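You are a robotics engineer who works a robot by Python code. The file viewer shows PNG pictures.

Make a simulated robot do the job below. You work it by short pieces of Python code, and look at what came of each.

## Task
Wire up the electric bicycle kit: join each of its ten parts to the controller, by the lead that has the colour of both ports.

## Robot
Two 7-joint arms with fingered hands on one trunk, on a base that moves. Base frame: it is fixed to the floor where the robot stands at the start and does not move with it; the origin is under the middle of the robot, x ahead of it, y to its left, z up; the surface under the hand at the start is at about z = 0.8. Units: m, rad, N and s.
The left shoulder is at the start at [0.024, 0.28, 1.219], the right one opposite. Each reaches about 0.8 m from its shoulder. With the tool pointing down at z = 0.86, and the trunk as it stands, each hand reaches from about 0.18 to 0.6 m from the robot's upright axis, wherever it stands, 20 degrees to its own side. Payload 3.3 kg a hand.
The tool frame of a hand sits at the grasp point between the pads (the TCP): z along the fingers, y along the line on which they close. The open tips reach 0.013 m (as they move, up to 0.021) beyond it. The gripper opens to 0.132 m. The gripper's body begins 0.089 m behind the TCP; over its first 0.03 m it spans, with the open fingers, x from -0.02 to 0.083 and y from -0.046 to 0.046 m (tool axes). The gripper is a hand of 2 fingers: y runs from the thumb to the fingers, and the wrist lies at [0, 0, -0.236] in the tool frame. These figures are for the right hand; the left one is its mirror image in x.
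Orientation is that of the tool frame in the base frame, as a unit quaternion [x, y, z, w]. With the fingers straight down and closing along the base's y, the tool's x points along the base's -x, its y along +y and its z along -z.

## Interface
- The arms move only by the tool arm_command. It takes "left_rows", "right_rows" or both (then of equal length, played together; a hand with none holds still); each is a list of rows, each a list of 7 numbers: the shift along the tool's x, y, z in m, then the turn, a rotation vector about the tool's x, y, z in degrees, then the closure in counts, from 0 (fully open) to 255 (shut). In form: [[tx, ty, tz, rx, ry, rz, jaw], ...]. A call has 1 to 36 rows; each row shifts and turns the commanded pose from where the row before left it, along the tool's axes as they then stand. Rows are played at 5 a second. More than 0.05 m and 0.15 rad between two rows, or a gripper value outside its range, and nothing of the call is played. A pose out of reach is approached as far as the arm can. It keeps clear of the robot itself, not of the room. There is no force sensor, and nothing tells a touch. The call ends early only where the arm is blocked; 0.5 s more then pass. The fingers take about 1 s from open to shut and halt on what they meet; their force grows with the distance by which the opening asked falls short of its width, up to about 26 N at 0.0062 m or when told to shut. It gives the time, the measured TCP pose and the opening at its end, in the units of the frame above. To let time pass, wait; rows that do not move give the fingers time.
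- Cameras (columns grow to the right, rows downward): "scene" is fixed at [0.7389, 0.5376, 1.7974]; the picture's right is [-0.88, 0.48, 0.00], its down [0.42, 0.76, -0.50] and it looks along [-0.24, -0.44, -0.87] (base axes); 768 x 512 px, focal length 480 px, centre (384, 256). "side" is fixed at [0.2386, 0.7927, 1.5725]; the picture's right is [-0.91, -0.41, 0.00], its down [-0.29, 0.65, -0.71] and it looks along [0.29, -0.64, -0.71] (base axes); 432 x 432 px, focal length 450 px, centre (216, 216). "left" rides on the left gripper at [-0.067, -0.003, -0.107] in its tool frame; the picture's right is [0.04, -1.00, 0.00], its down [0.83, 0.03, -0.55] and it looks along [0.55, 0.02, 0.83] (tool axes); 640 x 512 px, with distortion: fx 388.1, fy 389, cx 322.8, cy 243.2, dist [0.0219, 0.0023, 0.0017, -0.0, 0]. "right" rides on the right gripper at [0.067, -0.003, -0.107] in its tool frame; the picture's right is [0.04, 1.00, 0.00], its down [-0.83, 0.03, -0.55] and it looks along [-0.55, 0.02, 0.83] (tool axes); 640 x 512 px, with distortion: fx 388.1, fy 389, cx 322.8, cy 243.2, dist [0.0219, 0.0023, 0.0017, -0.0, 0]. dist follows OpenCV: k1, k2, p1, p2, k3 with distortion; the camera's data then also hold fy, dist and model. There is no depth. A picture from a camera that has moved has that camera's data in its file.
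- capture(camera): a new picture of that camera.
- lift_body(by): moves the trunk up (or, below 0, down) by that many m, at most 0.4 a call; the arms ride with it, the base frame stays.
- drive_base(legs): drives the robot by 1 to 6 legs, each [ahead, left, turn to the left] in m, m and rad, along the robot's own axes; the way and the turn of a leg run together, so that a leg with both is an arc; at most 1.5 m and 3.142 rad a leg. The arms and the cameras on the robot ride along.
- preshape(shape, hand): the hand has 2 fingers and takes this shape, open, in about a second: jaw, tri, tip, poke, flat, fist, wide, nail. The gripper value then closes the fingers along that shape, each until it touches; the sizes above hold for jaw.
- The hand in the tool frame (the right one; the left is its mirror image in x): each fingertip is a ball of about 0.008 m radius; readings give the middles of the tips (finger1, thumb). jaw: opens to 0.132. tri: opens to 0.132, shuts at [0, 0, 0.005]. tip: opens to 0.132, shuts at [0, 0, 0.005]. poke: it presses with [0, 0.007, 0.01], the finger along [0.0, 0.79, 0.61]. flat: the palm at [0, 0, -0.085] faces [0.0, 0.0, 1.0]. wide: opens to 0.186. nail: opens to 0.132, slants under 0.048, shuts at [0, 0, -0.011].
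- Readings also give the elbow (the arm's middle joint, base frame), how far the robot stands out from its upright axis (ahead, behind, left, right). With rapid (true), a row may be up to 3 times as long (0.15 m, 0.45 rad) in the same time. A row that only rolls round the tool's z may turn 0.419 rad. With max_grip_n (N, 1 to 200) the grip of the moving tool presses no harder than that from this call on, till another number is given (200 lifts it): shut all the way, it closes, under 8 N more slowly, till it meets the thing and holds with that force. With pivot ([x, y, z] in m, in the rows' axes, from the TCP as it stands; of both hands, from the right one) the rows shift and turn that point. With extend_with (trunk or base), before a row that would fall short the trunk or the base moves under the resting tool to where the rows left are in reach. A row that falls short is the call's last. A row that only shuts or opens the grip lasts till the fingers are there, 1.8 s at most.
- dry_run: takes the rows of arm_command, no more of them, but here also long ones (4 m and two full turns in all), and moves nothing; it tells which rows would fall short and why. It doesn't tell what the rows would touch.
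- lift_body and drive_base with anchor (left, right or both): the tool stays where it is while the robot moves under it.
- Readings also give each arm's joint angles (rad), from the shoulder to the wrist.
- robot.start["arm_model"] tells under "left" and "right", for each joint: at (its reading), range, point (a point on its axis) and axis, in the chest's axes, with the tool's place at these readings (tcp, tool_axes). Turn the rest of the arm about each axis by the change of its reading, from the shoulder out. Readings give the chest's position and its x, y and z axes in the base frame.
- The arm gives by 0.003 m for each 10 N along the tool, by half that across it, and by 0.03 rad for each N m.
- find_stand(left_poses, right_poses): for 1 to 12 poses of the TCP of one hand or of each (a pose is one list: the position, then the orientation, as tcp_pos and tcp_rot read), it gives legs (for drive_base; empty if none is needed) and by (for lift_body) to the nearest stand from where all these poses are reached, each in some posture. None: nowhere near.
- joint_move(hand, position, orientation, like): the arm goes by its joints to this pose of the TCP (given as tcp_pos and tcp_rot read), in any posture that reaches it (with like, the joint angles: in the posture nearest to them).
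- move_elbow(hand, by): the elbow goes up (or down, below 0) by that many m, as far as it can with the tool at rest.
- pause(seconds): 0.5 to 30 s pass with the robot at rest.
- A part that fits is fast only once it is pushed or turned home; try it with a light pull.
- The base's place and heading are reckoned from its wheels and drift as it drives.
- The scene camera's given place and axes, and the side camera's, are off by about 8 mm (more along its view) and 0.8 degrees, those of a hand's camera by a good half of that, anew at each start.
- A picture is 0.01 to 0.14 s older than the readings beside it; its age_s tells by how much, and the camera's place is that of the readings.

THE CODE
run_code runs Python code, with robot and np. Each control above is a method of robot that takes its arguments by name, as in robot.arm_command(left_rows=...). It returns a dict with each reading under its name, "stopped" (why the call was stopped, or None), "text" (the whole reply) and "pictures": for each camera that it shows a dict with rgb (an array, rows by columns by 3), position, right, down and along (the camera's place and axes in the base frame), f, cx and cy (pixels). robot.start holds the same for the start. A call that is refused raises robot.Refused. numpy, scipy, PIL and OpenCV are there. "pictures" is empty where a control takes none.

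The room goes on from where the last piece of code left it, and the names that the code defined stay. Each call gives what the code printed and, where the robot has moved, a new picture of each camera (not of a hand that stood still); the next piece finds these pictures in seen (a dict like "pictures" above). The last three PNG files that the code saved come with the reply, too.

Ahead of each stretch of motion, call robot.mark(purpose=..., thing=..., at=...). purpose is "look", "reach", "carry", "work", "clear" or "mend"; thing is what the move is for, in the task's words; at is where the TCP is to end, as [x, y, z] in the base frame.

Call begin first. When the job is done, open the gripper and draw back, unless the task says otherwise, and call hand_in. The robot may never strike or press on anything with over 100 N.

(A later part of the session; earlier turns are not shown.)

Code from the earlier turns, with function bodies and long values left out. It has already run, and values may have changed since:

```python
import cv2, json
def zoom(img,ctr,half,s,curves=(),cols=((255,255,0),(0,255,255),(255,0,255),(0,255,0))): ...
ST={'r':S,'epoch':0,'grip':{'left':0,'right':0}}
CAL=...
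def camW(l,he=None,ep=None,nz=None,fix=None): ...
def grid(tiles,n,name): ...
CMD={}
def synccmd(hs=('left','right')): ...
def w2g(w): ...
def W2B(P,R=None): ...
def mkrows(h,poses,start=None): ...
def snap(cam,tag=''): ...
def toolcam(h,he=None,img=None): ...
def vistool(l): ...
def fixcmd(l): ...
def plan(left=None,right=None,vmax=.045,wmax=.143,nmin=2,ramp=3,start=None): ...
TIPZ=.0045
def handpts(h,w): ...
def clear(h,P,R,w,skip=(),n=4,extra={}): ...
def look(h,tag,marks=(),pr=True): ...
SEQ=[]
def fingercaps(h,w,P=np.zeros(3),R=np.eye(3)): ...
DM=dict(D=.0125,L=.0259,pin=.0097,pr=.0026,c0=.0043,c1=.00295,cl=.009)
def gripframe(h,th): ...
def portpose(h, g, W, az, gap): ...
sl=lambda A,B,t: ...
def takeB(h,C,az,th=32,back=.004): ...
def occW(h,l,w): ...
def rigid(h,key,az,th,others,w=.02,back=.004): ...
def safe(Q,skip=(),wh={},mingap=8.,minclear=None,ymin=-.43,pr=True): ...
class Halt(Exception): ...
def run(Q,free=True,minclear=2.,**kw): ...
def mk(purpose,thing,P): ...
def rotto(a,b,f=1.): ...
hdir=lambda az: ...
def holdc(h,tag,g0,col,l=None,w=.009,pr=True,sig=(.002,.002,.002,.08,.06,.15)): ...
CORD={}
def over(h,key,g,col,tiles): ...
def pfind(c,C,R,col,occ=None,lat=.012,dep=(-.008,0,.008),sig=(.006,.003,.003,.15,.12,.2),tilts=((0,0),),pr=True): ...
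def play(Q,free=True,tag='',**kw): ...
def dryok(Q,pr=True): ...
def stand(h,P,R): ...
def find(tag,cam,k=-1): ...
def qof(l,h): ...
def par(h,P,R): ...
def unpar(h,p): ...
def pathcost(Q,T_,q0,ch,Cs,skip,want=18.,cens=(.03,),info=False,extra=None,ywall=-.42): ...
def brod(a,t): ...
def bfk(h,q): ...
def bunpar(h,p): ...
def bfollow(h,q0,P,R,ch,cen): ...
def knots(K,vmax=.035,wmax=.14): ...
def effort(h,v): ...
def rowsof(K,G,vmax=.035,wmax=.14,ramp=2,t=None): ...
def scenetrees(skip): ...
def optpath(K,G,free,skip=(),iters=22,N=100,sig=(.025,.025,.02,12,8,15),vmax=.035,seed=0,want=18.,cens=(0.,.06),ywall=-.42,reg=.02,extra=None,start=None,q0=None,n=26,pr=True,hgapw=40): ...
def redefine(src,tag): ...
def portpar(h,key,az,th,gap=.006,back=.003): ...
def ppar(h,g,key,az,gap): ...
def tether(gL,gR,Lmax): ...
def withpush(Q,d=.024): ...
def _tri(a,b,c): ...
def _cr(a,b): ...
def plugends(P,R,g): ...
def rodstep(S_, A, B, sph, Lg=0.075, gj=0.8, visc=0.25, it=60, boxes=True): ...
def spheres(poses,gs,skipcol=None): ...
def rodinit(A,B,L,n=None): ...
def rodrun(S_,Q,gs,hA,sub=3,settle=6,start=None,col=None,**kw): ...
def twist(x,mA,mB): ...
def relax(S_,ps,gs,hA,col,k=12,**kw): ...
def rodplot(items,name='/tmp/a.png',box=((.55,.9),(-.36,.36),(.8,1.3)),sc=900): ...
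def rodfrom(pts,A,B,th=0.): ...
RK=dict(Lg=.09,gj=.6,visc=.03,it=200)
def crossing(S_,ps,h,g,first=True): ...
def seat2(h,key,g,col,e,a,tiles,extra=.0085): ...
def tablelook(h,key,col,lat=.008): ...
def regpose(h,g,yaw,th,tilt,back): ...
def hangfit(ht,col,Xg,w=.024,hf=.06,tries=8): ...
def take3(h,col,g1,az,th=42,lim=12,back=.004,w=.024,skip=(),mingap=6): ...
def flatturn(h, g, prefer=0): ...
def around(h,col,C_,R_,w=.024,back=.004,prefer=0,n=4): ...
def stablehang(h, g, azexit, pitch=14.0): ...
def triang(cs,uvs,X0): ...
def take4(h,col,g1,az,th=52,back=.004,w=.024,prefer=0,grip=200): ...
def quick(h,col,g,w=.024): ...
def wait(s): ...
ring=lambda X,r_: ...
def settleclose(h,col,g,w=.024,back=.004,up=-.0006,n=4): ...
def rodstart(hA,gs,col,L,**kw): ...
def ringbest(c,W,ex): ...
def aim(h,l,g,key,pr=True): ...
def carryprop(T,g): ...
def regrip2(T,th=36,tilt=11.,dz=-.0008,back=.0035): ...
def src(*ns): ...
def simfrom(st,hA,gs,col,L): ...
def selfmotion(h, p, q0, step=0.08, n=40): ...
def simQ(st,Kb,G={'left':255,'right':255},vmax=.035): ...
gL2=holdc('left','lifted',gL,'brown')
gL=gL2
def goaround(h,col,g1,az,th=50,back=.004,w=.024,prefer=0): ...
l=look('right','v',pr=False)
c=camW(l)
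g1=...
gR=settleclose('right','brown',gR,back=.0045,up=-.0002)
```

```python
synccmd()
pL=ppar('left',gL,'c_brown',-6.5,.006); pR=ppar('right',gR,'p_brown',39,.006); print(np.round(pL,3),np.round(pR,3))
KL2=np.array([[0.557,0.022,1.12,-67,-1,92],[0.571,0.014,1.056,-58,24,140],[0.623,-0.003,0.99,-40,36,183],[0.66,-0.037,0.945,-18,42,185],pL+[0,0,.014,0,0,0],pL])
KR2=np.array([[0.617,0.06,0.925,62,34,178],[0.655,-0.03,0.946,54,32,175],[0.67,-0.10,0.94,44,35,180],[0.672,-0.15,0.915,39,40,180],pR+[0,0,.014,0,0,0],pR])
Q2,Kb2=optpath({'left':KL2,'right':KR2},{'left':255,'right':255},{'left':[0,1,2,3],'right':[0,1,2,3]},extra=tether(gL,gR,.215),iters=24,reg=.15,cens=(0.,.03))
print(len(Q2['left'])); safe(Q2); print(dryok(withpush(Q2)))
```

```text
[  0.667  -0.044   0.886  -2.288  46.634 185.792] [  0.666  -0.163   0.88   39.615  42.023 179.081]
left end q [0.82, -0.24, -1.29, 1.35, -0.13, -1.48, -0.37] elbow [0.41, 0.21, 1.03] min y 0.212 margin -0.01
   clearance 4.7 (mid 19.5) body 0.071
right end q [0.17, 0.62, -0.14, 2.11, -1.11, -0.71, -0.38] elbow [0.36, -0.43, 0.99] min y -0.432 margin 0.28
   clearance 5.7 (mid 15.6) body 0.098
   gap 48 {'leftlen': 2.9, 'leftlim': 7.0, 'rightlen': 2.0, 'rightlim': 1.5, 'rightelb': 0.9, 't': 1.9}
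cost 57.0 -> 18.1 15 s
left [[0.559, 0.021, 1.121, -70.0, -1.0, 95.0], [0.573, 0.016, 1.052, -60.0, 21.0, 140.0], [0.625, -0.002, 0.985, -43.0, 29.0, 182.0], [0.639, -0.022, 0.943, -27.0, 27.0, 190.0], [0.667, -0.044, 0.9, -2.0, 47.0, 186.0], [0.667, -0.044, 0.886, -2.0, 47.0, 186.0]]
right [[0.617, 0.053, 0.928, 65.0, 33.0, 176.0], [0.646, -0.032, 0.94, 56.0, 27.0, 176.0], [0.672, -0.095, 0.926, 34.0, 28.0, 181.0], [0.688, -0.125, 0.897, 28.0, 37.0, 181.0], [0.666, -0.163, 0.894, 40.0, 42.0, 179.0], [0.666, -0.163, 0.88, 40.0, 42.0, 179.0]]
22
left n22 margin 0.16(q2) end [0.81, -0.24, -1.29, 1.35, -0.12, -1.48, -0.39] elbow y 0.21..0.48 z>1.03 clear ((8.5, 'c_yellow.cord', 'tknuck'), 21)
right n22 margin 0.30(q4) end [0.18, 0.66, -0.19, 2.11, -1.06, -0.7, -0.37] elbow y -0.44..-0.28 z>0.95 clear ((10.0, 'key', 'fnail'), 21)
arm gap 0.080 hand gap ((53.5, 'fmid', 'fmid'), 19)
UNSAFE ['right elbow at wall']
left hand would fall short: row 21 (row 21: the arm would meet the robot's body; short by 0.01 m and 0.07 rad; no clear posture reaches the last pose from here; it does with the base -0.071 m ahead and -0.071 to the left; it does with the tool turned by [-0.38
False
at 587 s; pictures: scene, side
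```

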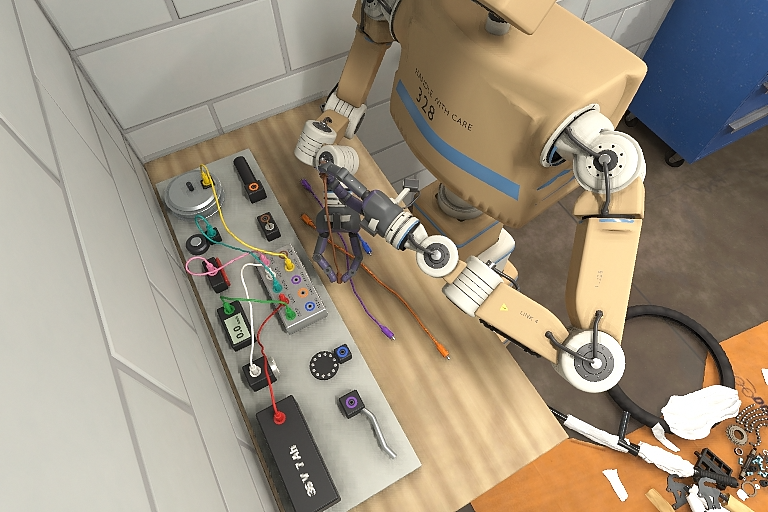

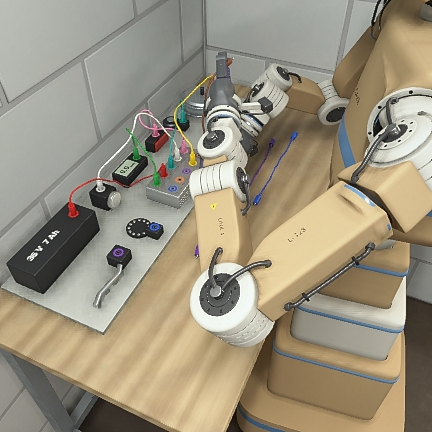

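```python
def nbr(h,P,R,w,keys):
    hp,nm=handpts(h,w); X=P+hp[:,:3]@R.T; o=[]
    for k in keys:
        W=CAL['W'][k]; rr=np.hypot(*(X-W)[:,:2].T); z=X[:,2]-W[2]
        for rad,top,n in((.0065,.026,'body'),(.0036,.035,'rel')):
            d=np.hypot(np.maximum(rr-rad,0),np.maximum(z-top,0))+np.minimum(np.maximum(rr-rad,z-top),0)-hp[:,3]; o.append((round(float(d.min())*1e3,1),n,nm[d.argmin()]))
    return min(o)
Fr=gripframe('left',43); g0=dict(C=np.array([0,0,TIPZ])+Fr@[0,0,.002],R=Fr); g0['C'][1]=.0005
hp,nm=handpts('left',.012); print([(n_,np.round(p,4).tolist()) for n_,p in zip(nm,hp) if n_[0]=='t'])
for nme,g in(('now',gL),('yaw0',g0)):
  for az in(-7,-9,-11,-13,-16):
    p=ppar('left',g,'c_brown',az,.006); K_=Kb2['left'].copy(); K_[-1]=p; K_[-2]=p+[0,0,.014,0,0,0]
    Qx,_=optpath({'left':K_},{'left':255},{},pr=False); d=robot.dry_run(left_rows=mkrows('left',withpush(Qx,.02)['left'])); ok='every row is in reach' in d['text']
    print(nme,az,np.round(p[3:],1),ok,[nbr('left',*portpose('left',g,CAL['W']['c_brown'],az,-.0097),w,['c_yellow']) for w in(.012,.018)])
```

```text
[('tball', [0.0, -0.0135, 0.0045, 0.008]), ('tnail', [0.0, -0.0137, 0.0145, 0.0005]), ('tnail', [0.0032, -0.0147, 0.0137, 0.0005]), ('tnail', [0.0045, -0.0172, 0.0117, 0.0005]), ('tnail', [0.0032, -0.0197, 0.0097, 0.0005]), ('tnail', [0.0, -0.0207, 0.0089, 0.0005]), ('tnail', [-0.0032, -0.0197, 0.0097, 0.0005]), ('tnail', [-0.0045, -0.0172, 0.0117, 0.0005]), ('tnail', [-0.0032, -0.0147, 0.0137, 0.0005]), ('tdist', [0.0, -0.0169, -0.0016, 0.0078]), ('tdist', [0.0, -0.0203, -0.0078, 0.0078]), ('tknuck', [-0.0035, -0.0238, -0.0141, 0.0085]), ('tmid', [-0.0035, -0.0436, -0.0433, 0.0102]), ('tknuck', [0.0035, -0.0238, -0.0141, 0.0085]), ('tmid', [0.0035, -0.0436, -0.0433, 0.0102]), ('tlink', [0.0,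 -0.0303, -0.0237, 0.009]), ('tlink', [0.0, -0.0368, -0.0334, 0.009]), ('tprox', [0.0, -0.0397, -0.0537, 0.011]), ('tprox', [0.0, -0.0358, -0.0642, 0.011]), ('tprox', [0.0, -0.0319, -0.0746, 0.011]), ('tprox', [0.0, -0.028, -0.085, 0.011])]
now -7 [ -2.8  46.6 185.8] False [(2.1, 'body', 'tknuck'), (-0.2, 'body', 'tdist')]
now -9 [ -4.8  46.6 185.8] False [(1.5, 'body', 'tknuck'), (-0.8, 'body', 'tdist')]
now -11 [ -6.8  46.6 185.8] False [(0.6, 'body', 'tknuck'), (-1.3, 'body', 'tdist')]
now -13 [ -8.8  46.6 185.8] False [(-0.3, 'body', 'tknuck'), (-2.1, 'body', 'tknuck')]
now -16 [-11.8  46.6 185.8] False [(-1.6, 'body', 'tknuck'), (-3.4, 'body', 'tknuck')]
yaw0 -7 [ -7.  47. 180.] False [(-0.5, 'body', 'tknuck'), (-2.0, 'body', 'tknuck')]
yaw0 -9 [ -9.  47. 180.] False [(-1.0, 'body', 'tknuck'), (-2.5, 'body', 'tknuck')]
yaw0 -11 [-11.  47. 180.] False [(-1.4, 'body', 'tknuck'), (-2.9, 'body', 'tknuck')]
yaw0 -13 [-13.  47. 180.] False [(-2.0, 'body', 'tknuck'), (-3.9, 'body', 'tknuck')]
yaw0 -16 [-16.  47. 180.] False [(-3.3, 'body', 'tknuck'), (-5.4, 'body', 'tknuck')]
at 592 s; pictures: scene, side
```

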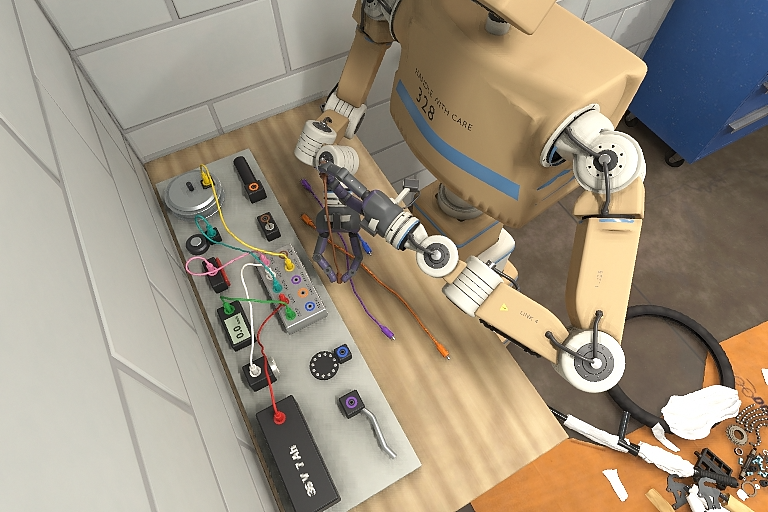

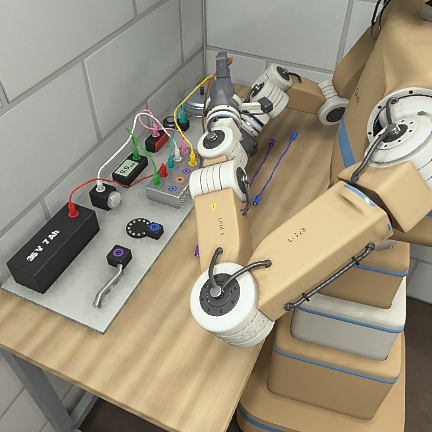

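```python
print(d['text'][:1500])
print(ST['r']['text'][-1500:])
```

```text
left hand would fall short: row 19, 20, 22, 23, 24 (row 19: the arm would meet the other arm; short by 0.012 m and 0.14 rad; the last pose is in reach with the trunk moved by -0.1 m; with extend_with the robot looks for a place from which the rows are in reach)
left fingertips at the last pose, as now bent (base frame): [[0.669, -0.054, 0.863], [0.676, -0.031, 0.863]]
t: 583.4
left_tcp_pos: [0.5672, 0.0307, 1.1552]
left_tcp_rot: [0.63, 0.179, 0.094, 0.75]
left_width: 0.0126
left_shape: jaw
left_fingertips: [[0.0007, 0.0115, 0.0041], [-0.0005, -0.0127, 0.0045]]
left_joint angles: [0.88, 0.747, -1.127, 2.238, -0.082, -0.054, 1.271]
left_elbow: [0.3512, 0.4801, 1.076]
right_tcp_pos: [0.5899, 0.0838, 0.8897]
right_tcp_rot: [-0.461, 0.781, 0.215, 0.362]
right_width: 0.0116
right_shape: jaw
right_fingertips: [[0.0004, 0.0107, 0.0043], [-0.0012, -0.0133, 0.0035]]
right_joint angles: [0.374, 0.106, -0.586, 1.944, -1.051, -1.011, -0.628]
right_elbow: [0.3942, -0.2755, 0.9536]
right joints allow a turn about the tool's z of: [1.047, -3.491]
trunk travel left (down, up): [-0.499, 0.262]
robot x, y, heading: [0.2115, -0.0001, 0.131]
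stands out: [0.425, 0.301, 0.53, 0.36]
chest position: [0.2157, 0.0011, 1.2175]
chest axes: [[0.9904, 0.1362, -0.0229], [-0.1363, 0.9907, -0.0007], [0.0226, 0.0038, 0.9997]]
at 592 s; pictures: none, as the robot has not moved
```

```python
for nme,g,azs in(('now',gL,(-9,-11,-13)),('yaw0',g0,(-5,-7,-9))):
  for az in azs:
    p=ppar('left',g,'c_brown',az,.006); K_=Kb2['left'].copy(); K_[-1]=p; K_[-2]=p+[0,0,.014,0,0,0]
    Qx,_=optpath({'left':K_,'right':Kb2['right']},{'left':255,'right':255},{},pr=False); W_=withpush(Qx,.022); d=robot.dry_run(**{h+'_rows':mkrows(h,W_[h]) for h in W_}); ok='every row is in reach' in d['text']
    print(nme,az,np.round(p[3:],1),ok,len(W_['left']),'' if ok else d['text'][:260])
```

```text
now -9 [ -4.8  46.6 185.8] False 24 left hand would fall short: row 20 (row 20: the arm would meet the robot's body; short by 0.007 m and 0.035 rad; no clear posture reaches the last pose from here; it does with the base -0.071 m ahead and -0.071 to the left; it does with the tool turned by [-0.
now -11 [ -6.8  46.6 185.8] False 24 left hand would fall short: row 20 (row 20: the arm would meet the robot's body; short by 0.004 m and 0.017 rad; no clear posture reaches the last pose from here; it does with the base 0.1 m ahead and 0.0 to the left; it does with the tool turned by [-0.367, 0
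now -13 [ -8.8  46.6 185.8] True 24 
yaw0 -5 [ -5.  47. 180.] False 25 left hand would fall short: row 21 (row 21: the arm would meet the robot's body; short by 0.008 m and 0.052 rad; no clear posture reaches the last pose from here; it does with the base -0.071 m ahead and -0.071 to the left; it does with the tool turned by [-0.
yaw0 -7 [ -7.  47. 180.] False 25 left hand would fall short: row 21 (row 21: the arm would meet the robot's body; short by 0.006 m and 0.035 rad; no clear posture reaches the last pose from here; it does with the base -0.071 m ahead and -0.071 to the left; it does with the tool turned by [-0.
yaw0 -9 [ -9.  47. 180.] True 24
at 597 s; pictures: scene, side
```

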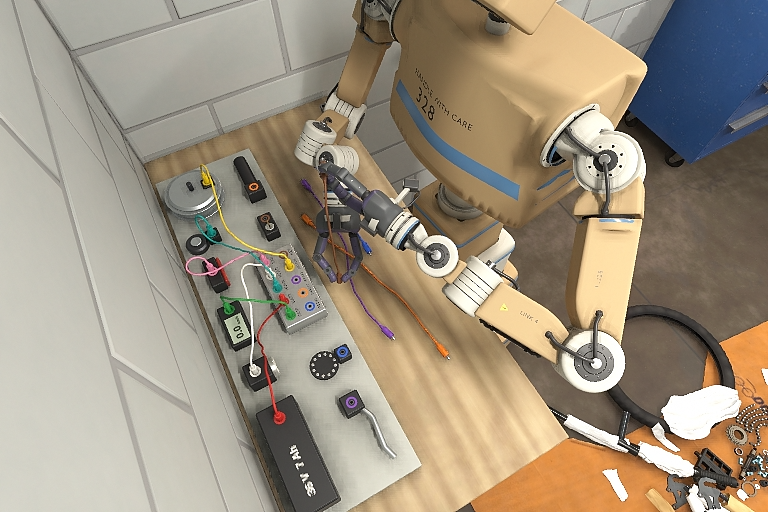

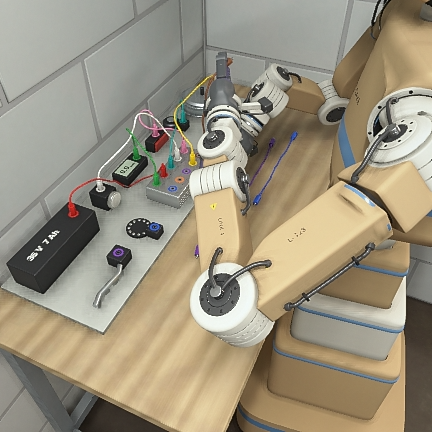

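```python
pL=ppar('left',gL,'c_brown',-14,.006); pR=ppar('right',gR,'p_brown',37,.006)
KL2=Kb2['left'].copy(); KL2[-1]=pL; KL2[-2]=pL+[0,0,.014,0,0,0]; KL2[3]=[.648,-.034,.94,-24,38,188]
KR2=Kb2['right'].copy(); KR2[-1]=pR; KR2[-2]=pR+[0,0,.016,0,0,0]; KR2[3]=[.678,-.14,.915,30,38,181]
Q2,Kb2=optpath({'left':KL2,'right':KR2},{'left':255,'right':255},{'left':[0,1,2,3],'right':[0,1,2,3]},extra=tether(gL,gR,.215),iters=16,reg=.3,cens=(0.,.03),vmax=.03)
print(len(Q2['left'])); safe(Q2,ymin=-.445); print(dryok(withpush(Q2)))
gs={'left':gL,'right':gR}; Sb=rodstart('left',gs,'brown',.285); H=rodrun(Sb,Q2,gs,'left',col='brown',**RK); n=len(H)
rodplot([(H[i][0],H[i][1],None) for i in (n//4,n//2,n-1)],box=((.48,.8),(-.28,.2),(.8,1.2)),sc=800)
print(crossing(*H[-1],'left',gL,True),crossing(*H[-1],'right',gR,False))
```

```text
left end q [0.8, -0.18, -1.21, 1.42, -0.3, -1.4, -0.38] elbow [0.41, 0.23, 1.02] min y 0.228 margin 0.10
   clearance 1.8 (mid 18.2) body 0.070
right end q [0.17, 0.62, -0.17, 2.13, -1.08, -0.75, -0.36] elbow [0.35, -0.43, 0.99] min y -0.434 margin 0.30
   clearance 5.3 (mid 20.2) body 0.093
   gap 52 {'leftlen': 2.7, 'leftlim': 2.8, 'rightlen': 2.0, 'rightlim': 1.2, 'rightelb': 1.3, 't': 1.8}
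cost 18.4 -> 12.7 11 s
left [[0.558, 0.018, 1.124, -70.0, -2.0, 96.0], [0.575, 0.016, 1.054, -61.0, 20.0, 142.0], [0.628, 0.001, 0.981, -41.0, 27.0, 180.0], [0.637, -0.026, 0.943, -24.0, 30.0, 186.0], [0.667, -0.043, 0.9, -10.0, 47.0, 186.0], [0.667, -0.043, 0.886, -10.0, 47.0, 186.0]]
right [[0.616, 0.054, 0.925, 66.0, 31.0, 176.0], [0.642, -0.04, 0.94, 56.0, 25.0, 178.0], [0.671, -0.09, 0.921, 33.0, 26.0, 185.0], [0.689, -0.132, 0.903, 29.0, 36.0, 178.0], [0.666, -0.163, 0.896, 38.0, 42.0, 179.0], [0.666, -0.163, 0.88, 38.0, 42.0, 179.0]]
20
left n20 margin 0.21(q2) end [0.8, -0.18, -1.21, 1.42, -0.31, -1.4, -0.37] elbow y 0.23..0.48 z>1.02 clear ((4.4, 'c_yellow.cord', 'tlink'), 19)
right n20 margin 0.31(q4) end [0.17, 0.64, -0.19, 2.13, -1.06, -0.75, -0.35] elbow y -0.44..-0.28 z>0.94 clear ((9.7, 'key', 'fnail'), 19)
arm gap 0.087 hand gap ((56.1, 'fmid', 'fmid'), 17)
True
[] [(16, 100)]
at 600 s; pictures: scene, side, a.png
```

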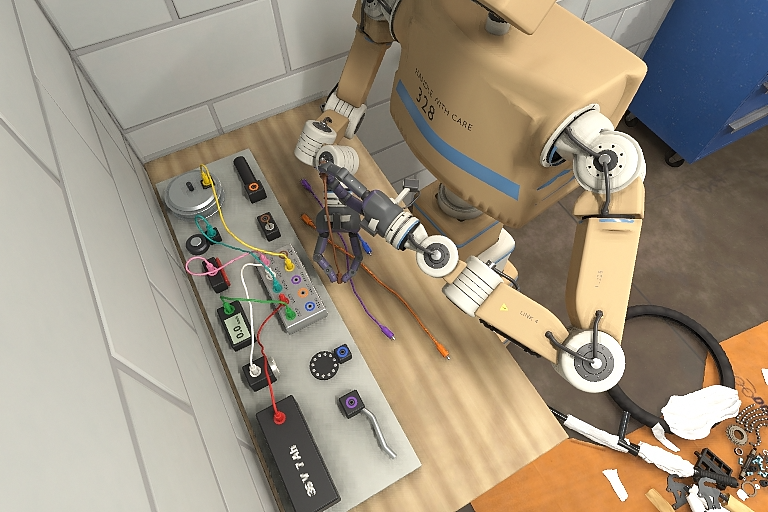

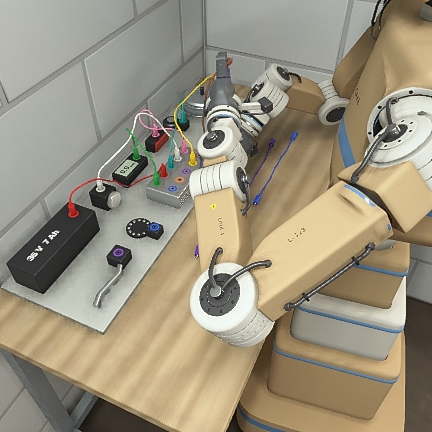

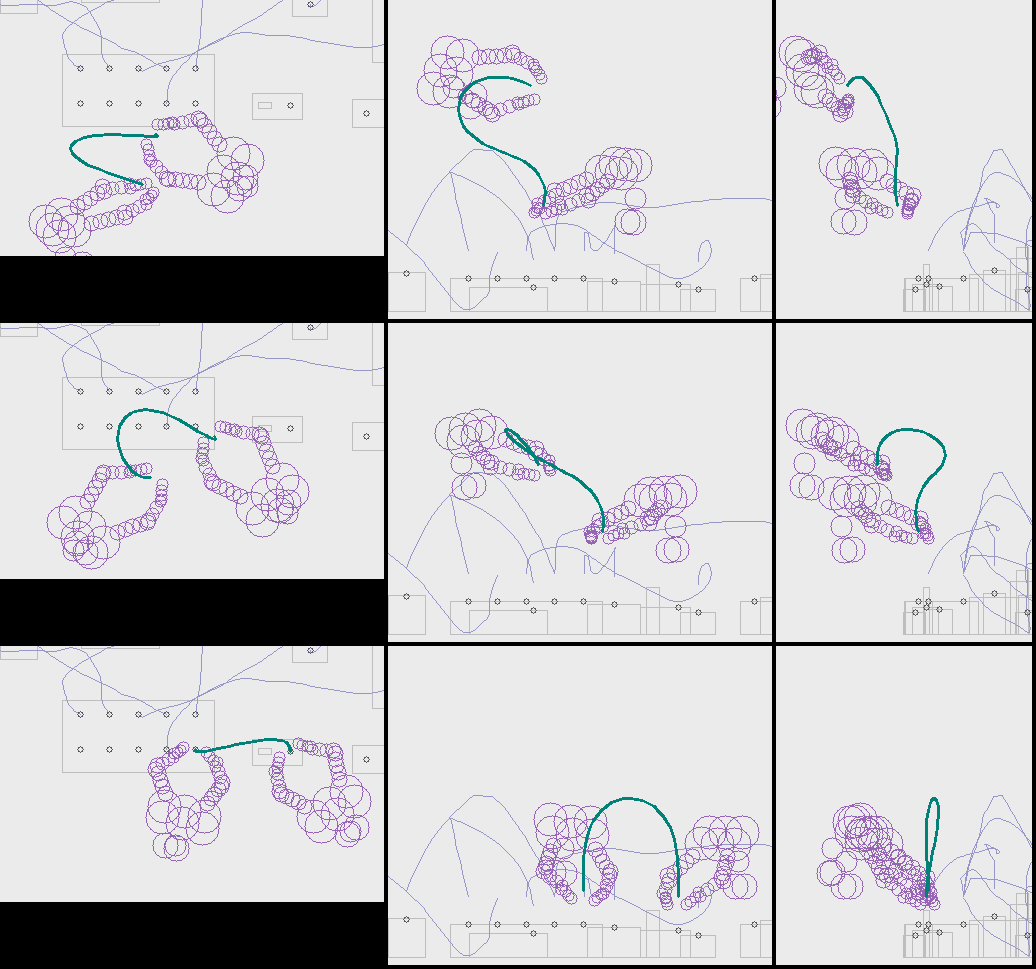

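```python
Kc={h:Kb2[h][:-1] for h in Kb2}
Q3,_=optpath(Kc,{'left':255,'right':255},{},vmax=.028,pr=False); print(len(Q3['left']))
assert safe(Q3,ymin=-.445,minclear=2) and dryok(Q3)
mk('carry','brown lead',pL[:3]); r=play(Q3,max_grip_n=18)
print(r['right_elbow'])
SEQ.clear(); tiles=[]
gL,eL,aL,lL=over('left','c_brown',gL,'brown',tiles); gR,eR,aR,lR=over('right','p_brown',gR,'brown',tiles); grid(tiles,2,'/tmp/a.png')
```

```text
20
left n20 margin 0.21(q2) end [0.79, -0.19, -1.17, 1.45, -0.32, -1.44, -0.4] elbow y 0.23..0.48 z>1.02 clear ((7.8, 'c_yellow.cord', 'tknuck'), 19)
right n20 margin 0.31(q4) end [0.23, 0.66, -0.19, 2.16, -1.15, -0.75, -0.23] elbow y -0.44..-0.28 z>0.94 clear ((18.0, 'key', 'fnail'), 18)
arm gap 0.088 hand gap ((55.5, 'fmid', 'fmid'), 18)
left meas-cmd mm [ 1.6  1.4 -0.1] mrad [ 2.3 -4.2  3. ] w 0.0133 q [0.8, -0.18, -1.17, 1.47, -0.38, -1.46, -0.34]
right meas-cmd mm [ 1.5 -1.6 -2.7] mrad [ 2.1  0.1 -0.3] w 0.0101 q [0.2, 0.54, -0.06, 2.18, -1.3, -0.79, -0.24]
[0.3662, -0.4129, 0.9756]
over      up -2.0 side 0.3 along 3.2 theta 44.7 yaw 2.6 roll -0.5 (78/111) col 0.62 w 0.0133
tip-port mm [ 2.2  2.3 19.5] tilt deg [-0.9  1.9] ring 131 [-0.1  0.   0.1] marks ['c_brown', 'c_purple', 'p_brown']
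over      up -0.2 side -0.2 along 4.3 theta 51.7 yaw -1.7 roll 0.1 (66/114) col 0.51 w 0.0101
tip-port mm [-0.7 -1.4 19.8] tilt deg [-2.5 -3.1] ring 120 [-0.2 -0.2  0.1] marks ['c_brown', 'p_brown']
at 609 s; pictures: scene, right, left, side, a.png
```

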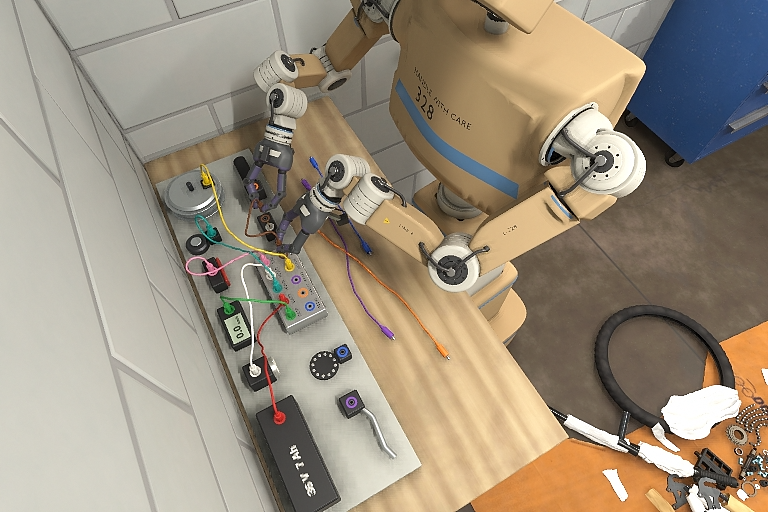

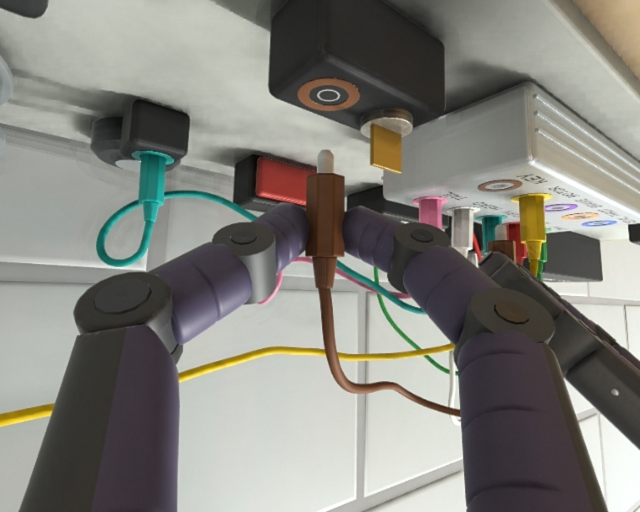

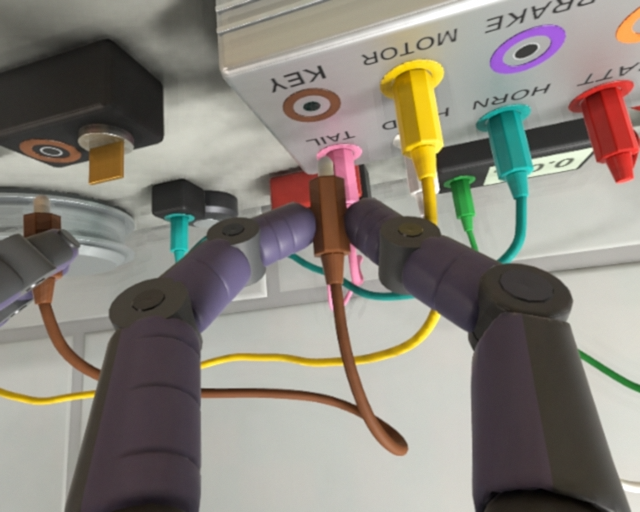

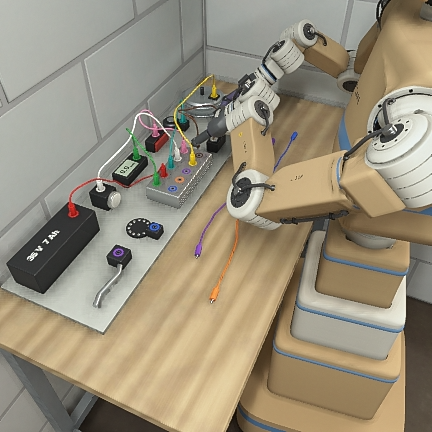

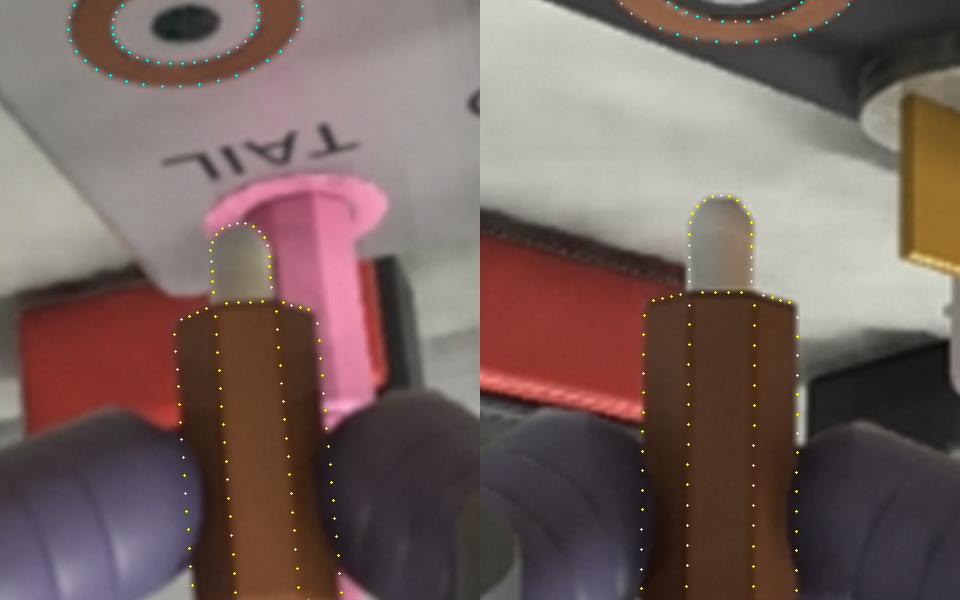

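```python
def lower(h,g,e,a,gap=.005,frac=.8):
    P,R=CMD[h]; Rn=rotto(a,[0,0,-1],frac)@R; tip=g['C']+g['R'][:,2]*(DM['L']/2+DM['pin']); dP=R@tip-Rn@tip; Pe=P+dP-e+[0,0,gap]
    return [(P+(Pe-P)*[.8,.8,.4],sl(R,Rn,.7),255.),(P+(Pe-P)*[1,1,.8],Rn,255.),(Pe,Rn,255.)]
Q4={'left':lower('left',gL,eL,aL,frac=.5),'right':lower('right',gR,eR,aR)}
print([np.round(par(h,*Q4[h][-1][:2]),3) for h in Q4]); ok=dryok(withpush(Q4,.024)); print(ok)
if ok:
    play(Q4,free=False); print(ST['r']['right_elbow']); SEQ.clear(); tiles=[]
    gL,eL,aL,lL=over('left','c_brown',gL,'brown',tiles); gR,eR,aR,lR=over('right','p_brown',gR,'brown',tiles); grid(tiles,2,'/tmp/a.png')
```

```text
[array([  0.665,  -0.044,   0.886, -10.489,  45.919, 184.7  ]), array([  0.667,  -0.164,   0.88 ,  38.241,  38.901, 178.104])]
True
left meas-cmd mm [0.3 0.8 0.1] mrad [1.8 4.  1.9] w 0.0133 q [0.8, -0.16, -1.22, 1.46, -0.35, -1.41, -0.3]
right meas-cmd mm [-1.2 -1.2  0.5] mrad [-2.2  2.1 -1.6] w 0.0101 q [0.07, 0.49, 0.01, 2.14, -1.12, -0.75, -0.5]
[0.3305, -0.4048, 0.9627]
over      up -2.6 side 0.4 along 3.4 theta 44.6 yaw 2.6 roll -1.5 (74/112) col 0.62 w 0.0133
tip-port mm [0.1 0.3 5.3] tilt deg [-0.5  1. ] ring 121 [ 1.4  0.3 -0.9] marks ['c_purple']
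over      up 0.3 side -0.2 along 4.3 theta 53.7 yaw -1.3 roll 1.5 (69/113) col 0.50 w 0.0101
tip-port mm [-1.2 -0.5  5.4] tilt deg [-2.3 -1.6] ring 113 [-1.2  0.2  3.2] marks []
at 610 s; pictures: scene, right, left, side, a.png
```

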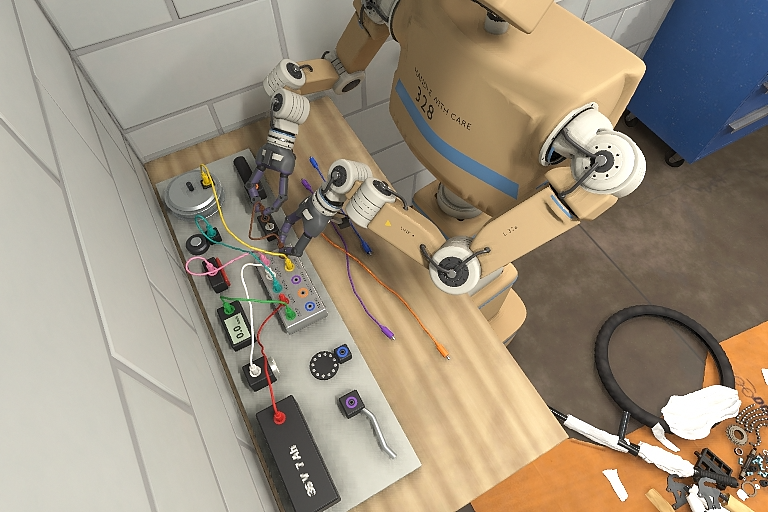

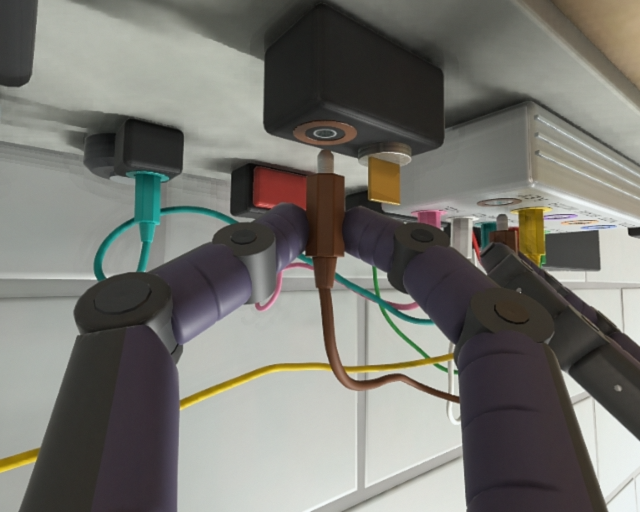

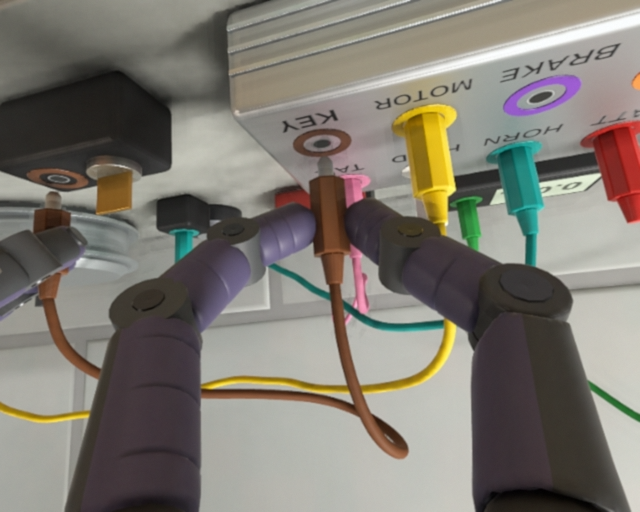

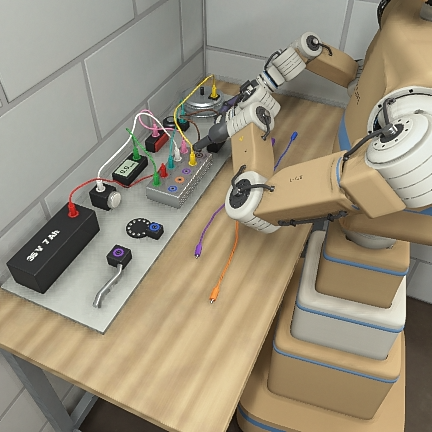

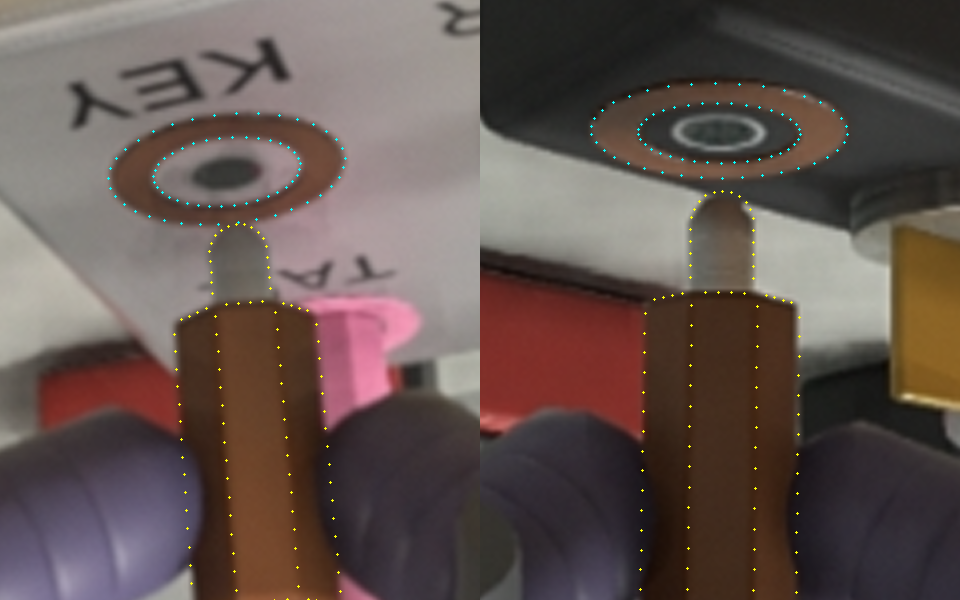

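```python
SEQ.clear(); tiles=[]
gL,eL,aL,ok=seat2('left','c_brown',gL,'brown',eL,aL,tiles); print('OK',ok); grid([cv2.resize(t,(480,600)) for t in tiles],len(tiles),'/tmp/a.png')
```

```text
left meas-cmd mm [0.9 0.5 1.2] mrad [1.6 1.4 1.7] w 0.0134 q [0.81, -0.16, -1.26, 1.44, -0.33, -1.38, -0.29]
entering  up -4.2 side 0.2 along 3.3 theta 46.3 yaw 1.8 roll -2.0 (74/111) col 0.92 w 0.0134
tip-port mm [ 1.  -0.2 -3.3] tilt deg [-1.9  2. ] ring 76 [ 0.4 -0.1 -0.3] marks ['c_brown', 'c_purple']
entry lag [ 0.6 -0.3  1.1] side 0.0
left meas-cmd mm [-0.3 -0.4 10.9] mrad [-6.5 -5.9  3. ] w 0.0137 q [0.82, -0.15, -1.29, 1.43, -0.31, -1.36, -0.27]
home      up -1.1 side 0.8 along 2.1 theta 46.8 yaw -1.0 roll -1.0 (51/97) col 0.91 w 0.0137
tip-port mm [-2.3  0.6 -7.2] tilt deg [-1.4  4.4] ring 39 [-0.   0.1 -0. ] marks ['c_brown', 'c_purple']
lag [-1.2 -0.9  9.7] depth by arm -8.5
OK False
at 612 s; pictures: scene, left, side, a.png
```

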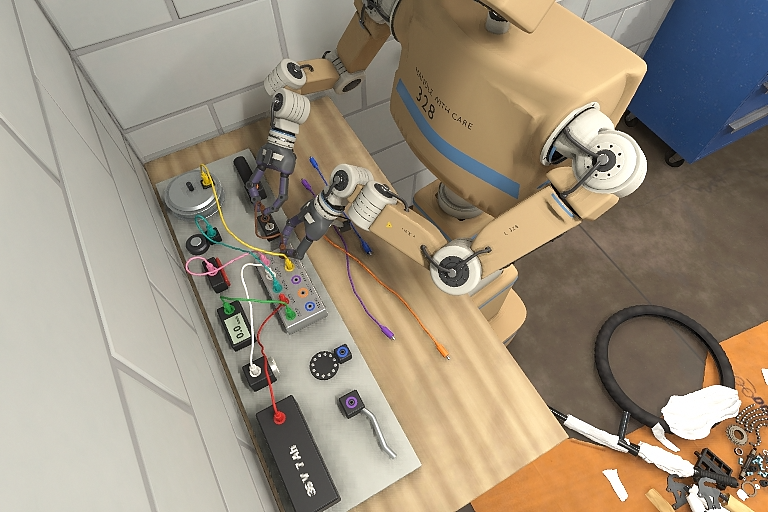

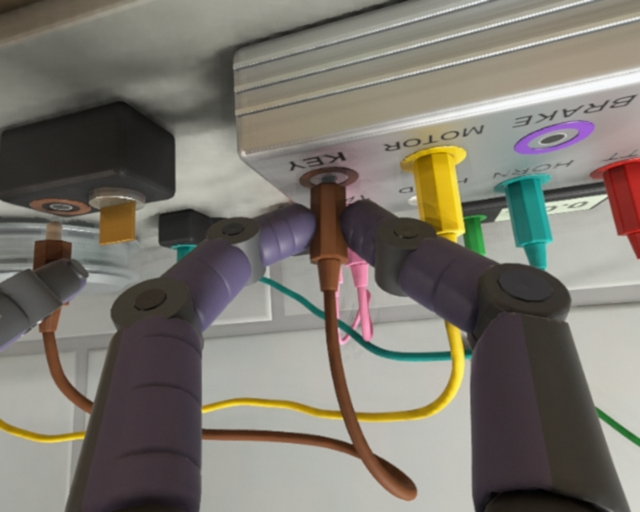

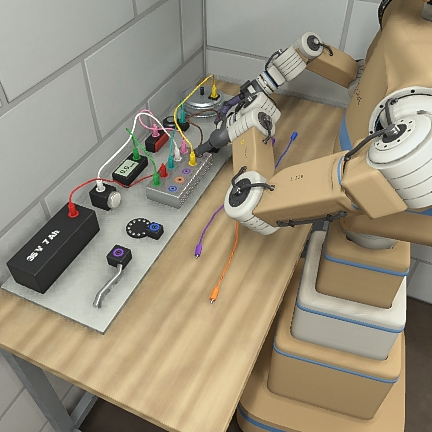

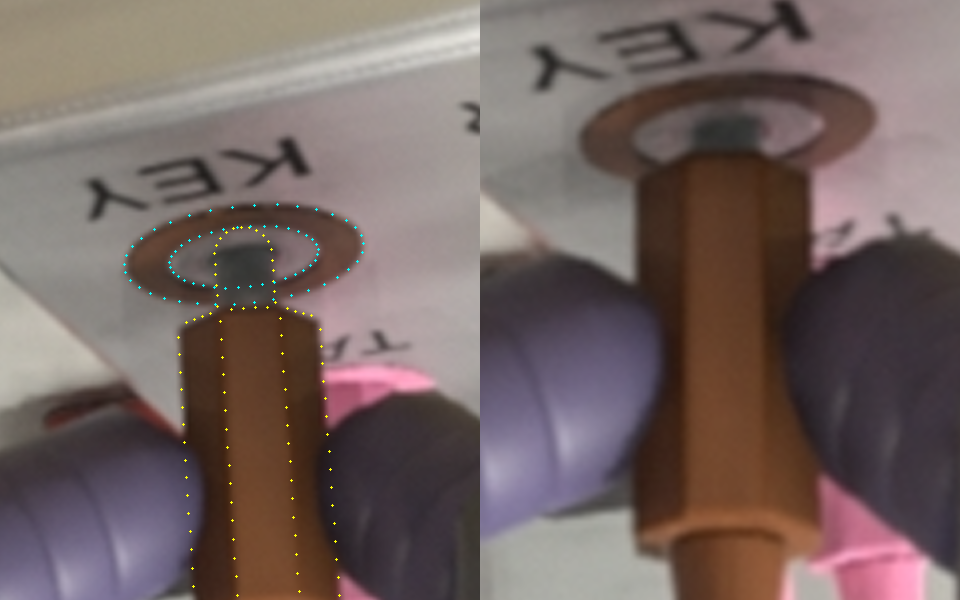

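```python
lh=ST['home']['lh']; P,R=vistool(lh); print(np.round(par('left',P,R),4),ST['r']['left_fingertips'],nbr('left',P,R,.0135,['c_yellow']))
hp,nm=handpts('left',.0135); X=P+hp[:,:3]@R.T; print([(n_,np.round((x-CAL['W']['c_yellow'])*1e3,1).tolist()) for n_,x in zip(nm,X) if n_ in('tknuck','tdist','tball')])
q=np.array(ST['r']['left_joint angles'])
for th in(44,52,60):
  for az in(-10,-14):
    o=[]
    for al in(.003,.006,.008,.0095):
        Pp,Rp=takeB('left',CAL['W']['c_brown']+[0,0,.013],az,th,al); o.append(nbr('left',Pp,Rp,.0135,['c_yellow'])[:2])
    M_=selfmotion('left',par('left',Pp,Rp),q); i=np.argmax(np.minimum(M_[:,7],(M_[:,1]+.24)*2)); print(th,az,o,np.round(M_[i,:8],2).tolist())
r_=snap('right'); grid([zoom(lh['c']['rgb'],(385,235),(90,70),6),zoom(r_['c']['rgb'],(515,245),(60,46.7),9)[:840,:1080]],1,'/tmp/a.png')
```

```text
[  0.6649  -0.0441   0.8726 -10.6253  45.4417 184.3084] [[-0.0002, 0.0114, 0.0027], [0.0003, -0.0102, 0.003]] (1.0, 'rel', 'tknuck')
[('tball', [0.6, -22.3, 18.2]), ('tdist', [-2.8, -18.3, 22.8]), ('tdist', [-6.3, -14.3, 27.3]), ('tknuck', [-12.2, -9.4, 29.6]), ('tknuck', [-7.4, -10.8, 34.5])]
44 -10 [(-0.6, 'body'), (-0.2, 'rel'), (-0.0, 'rel'), (0.4, 'rel')] [0.82, -0.16, -1.25, 1.4, -0.34, -1.36, -0.2, 0.24]
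44 -14 [(-2.4, 'body'), (-1.4, 'rel'), (-1.1, 'rel'), (-0.6, 'rel')] [0.81, -0.13, -1.22, 1.43, -0.39, -1.31, -0.24, 0.27]
52 -10 [(-1.0, 'body'), (0.5, 'body'), (0.7, 'rel'), (0.8, 'rel')] [0.91, -0.1, -1.54, 1.46, -0.05, -1.32, -0.17, 0.3]
52 -14 [(-2.2, 'body'), (-1.4, 'body'), (-0.8, 'rel'), (-0.7, 'rel')] [0.9, -0.06, -1.52, 1.5, -0.08, -1.26, -0.21, 0.34]
60 -10 [(-0.9, 'body'), (0.5, 'body'), (1.0, 'body'), (1.3, 'body')] [1.0, -0.11, -1.85, 1.45, 0.32, -1.3, -0.21, 0.29]
60 -14 [(-2.5, 'body'), (-1.0, 'body'), (-0.9, 'body'), (-0.5, 'body')] [0.97, -0.06, -1.81, 1.49, 0.36, -1.22, -0.32, 0.34]
at 612 s; pictures: a.png
```

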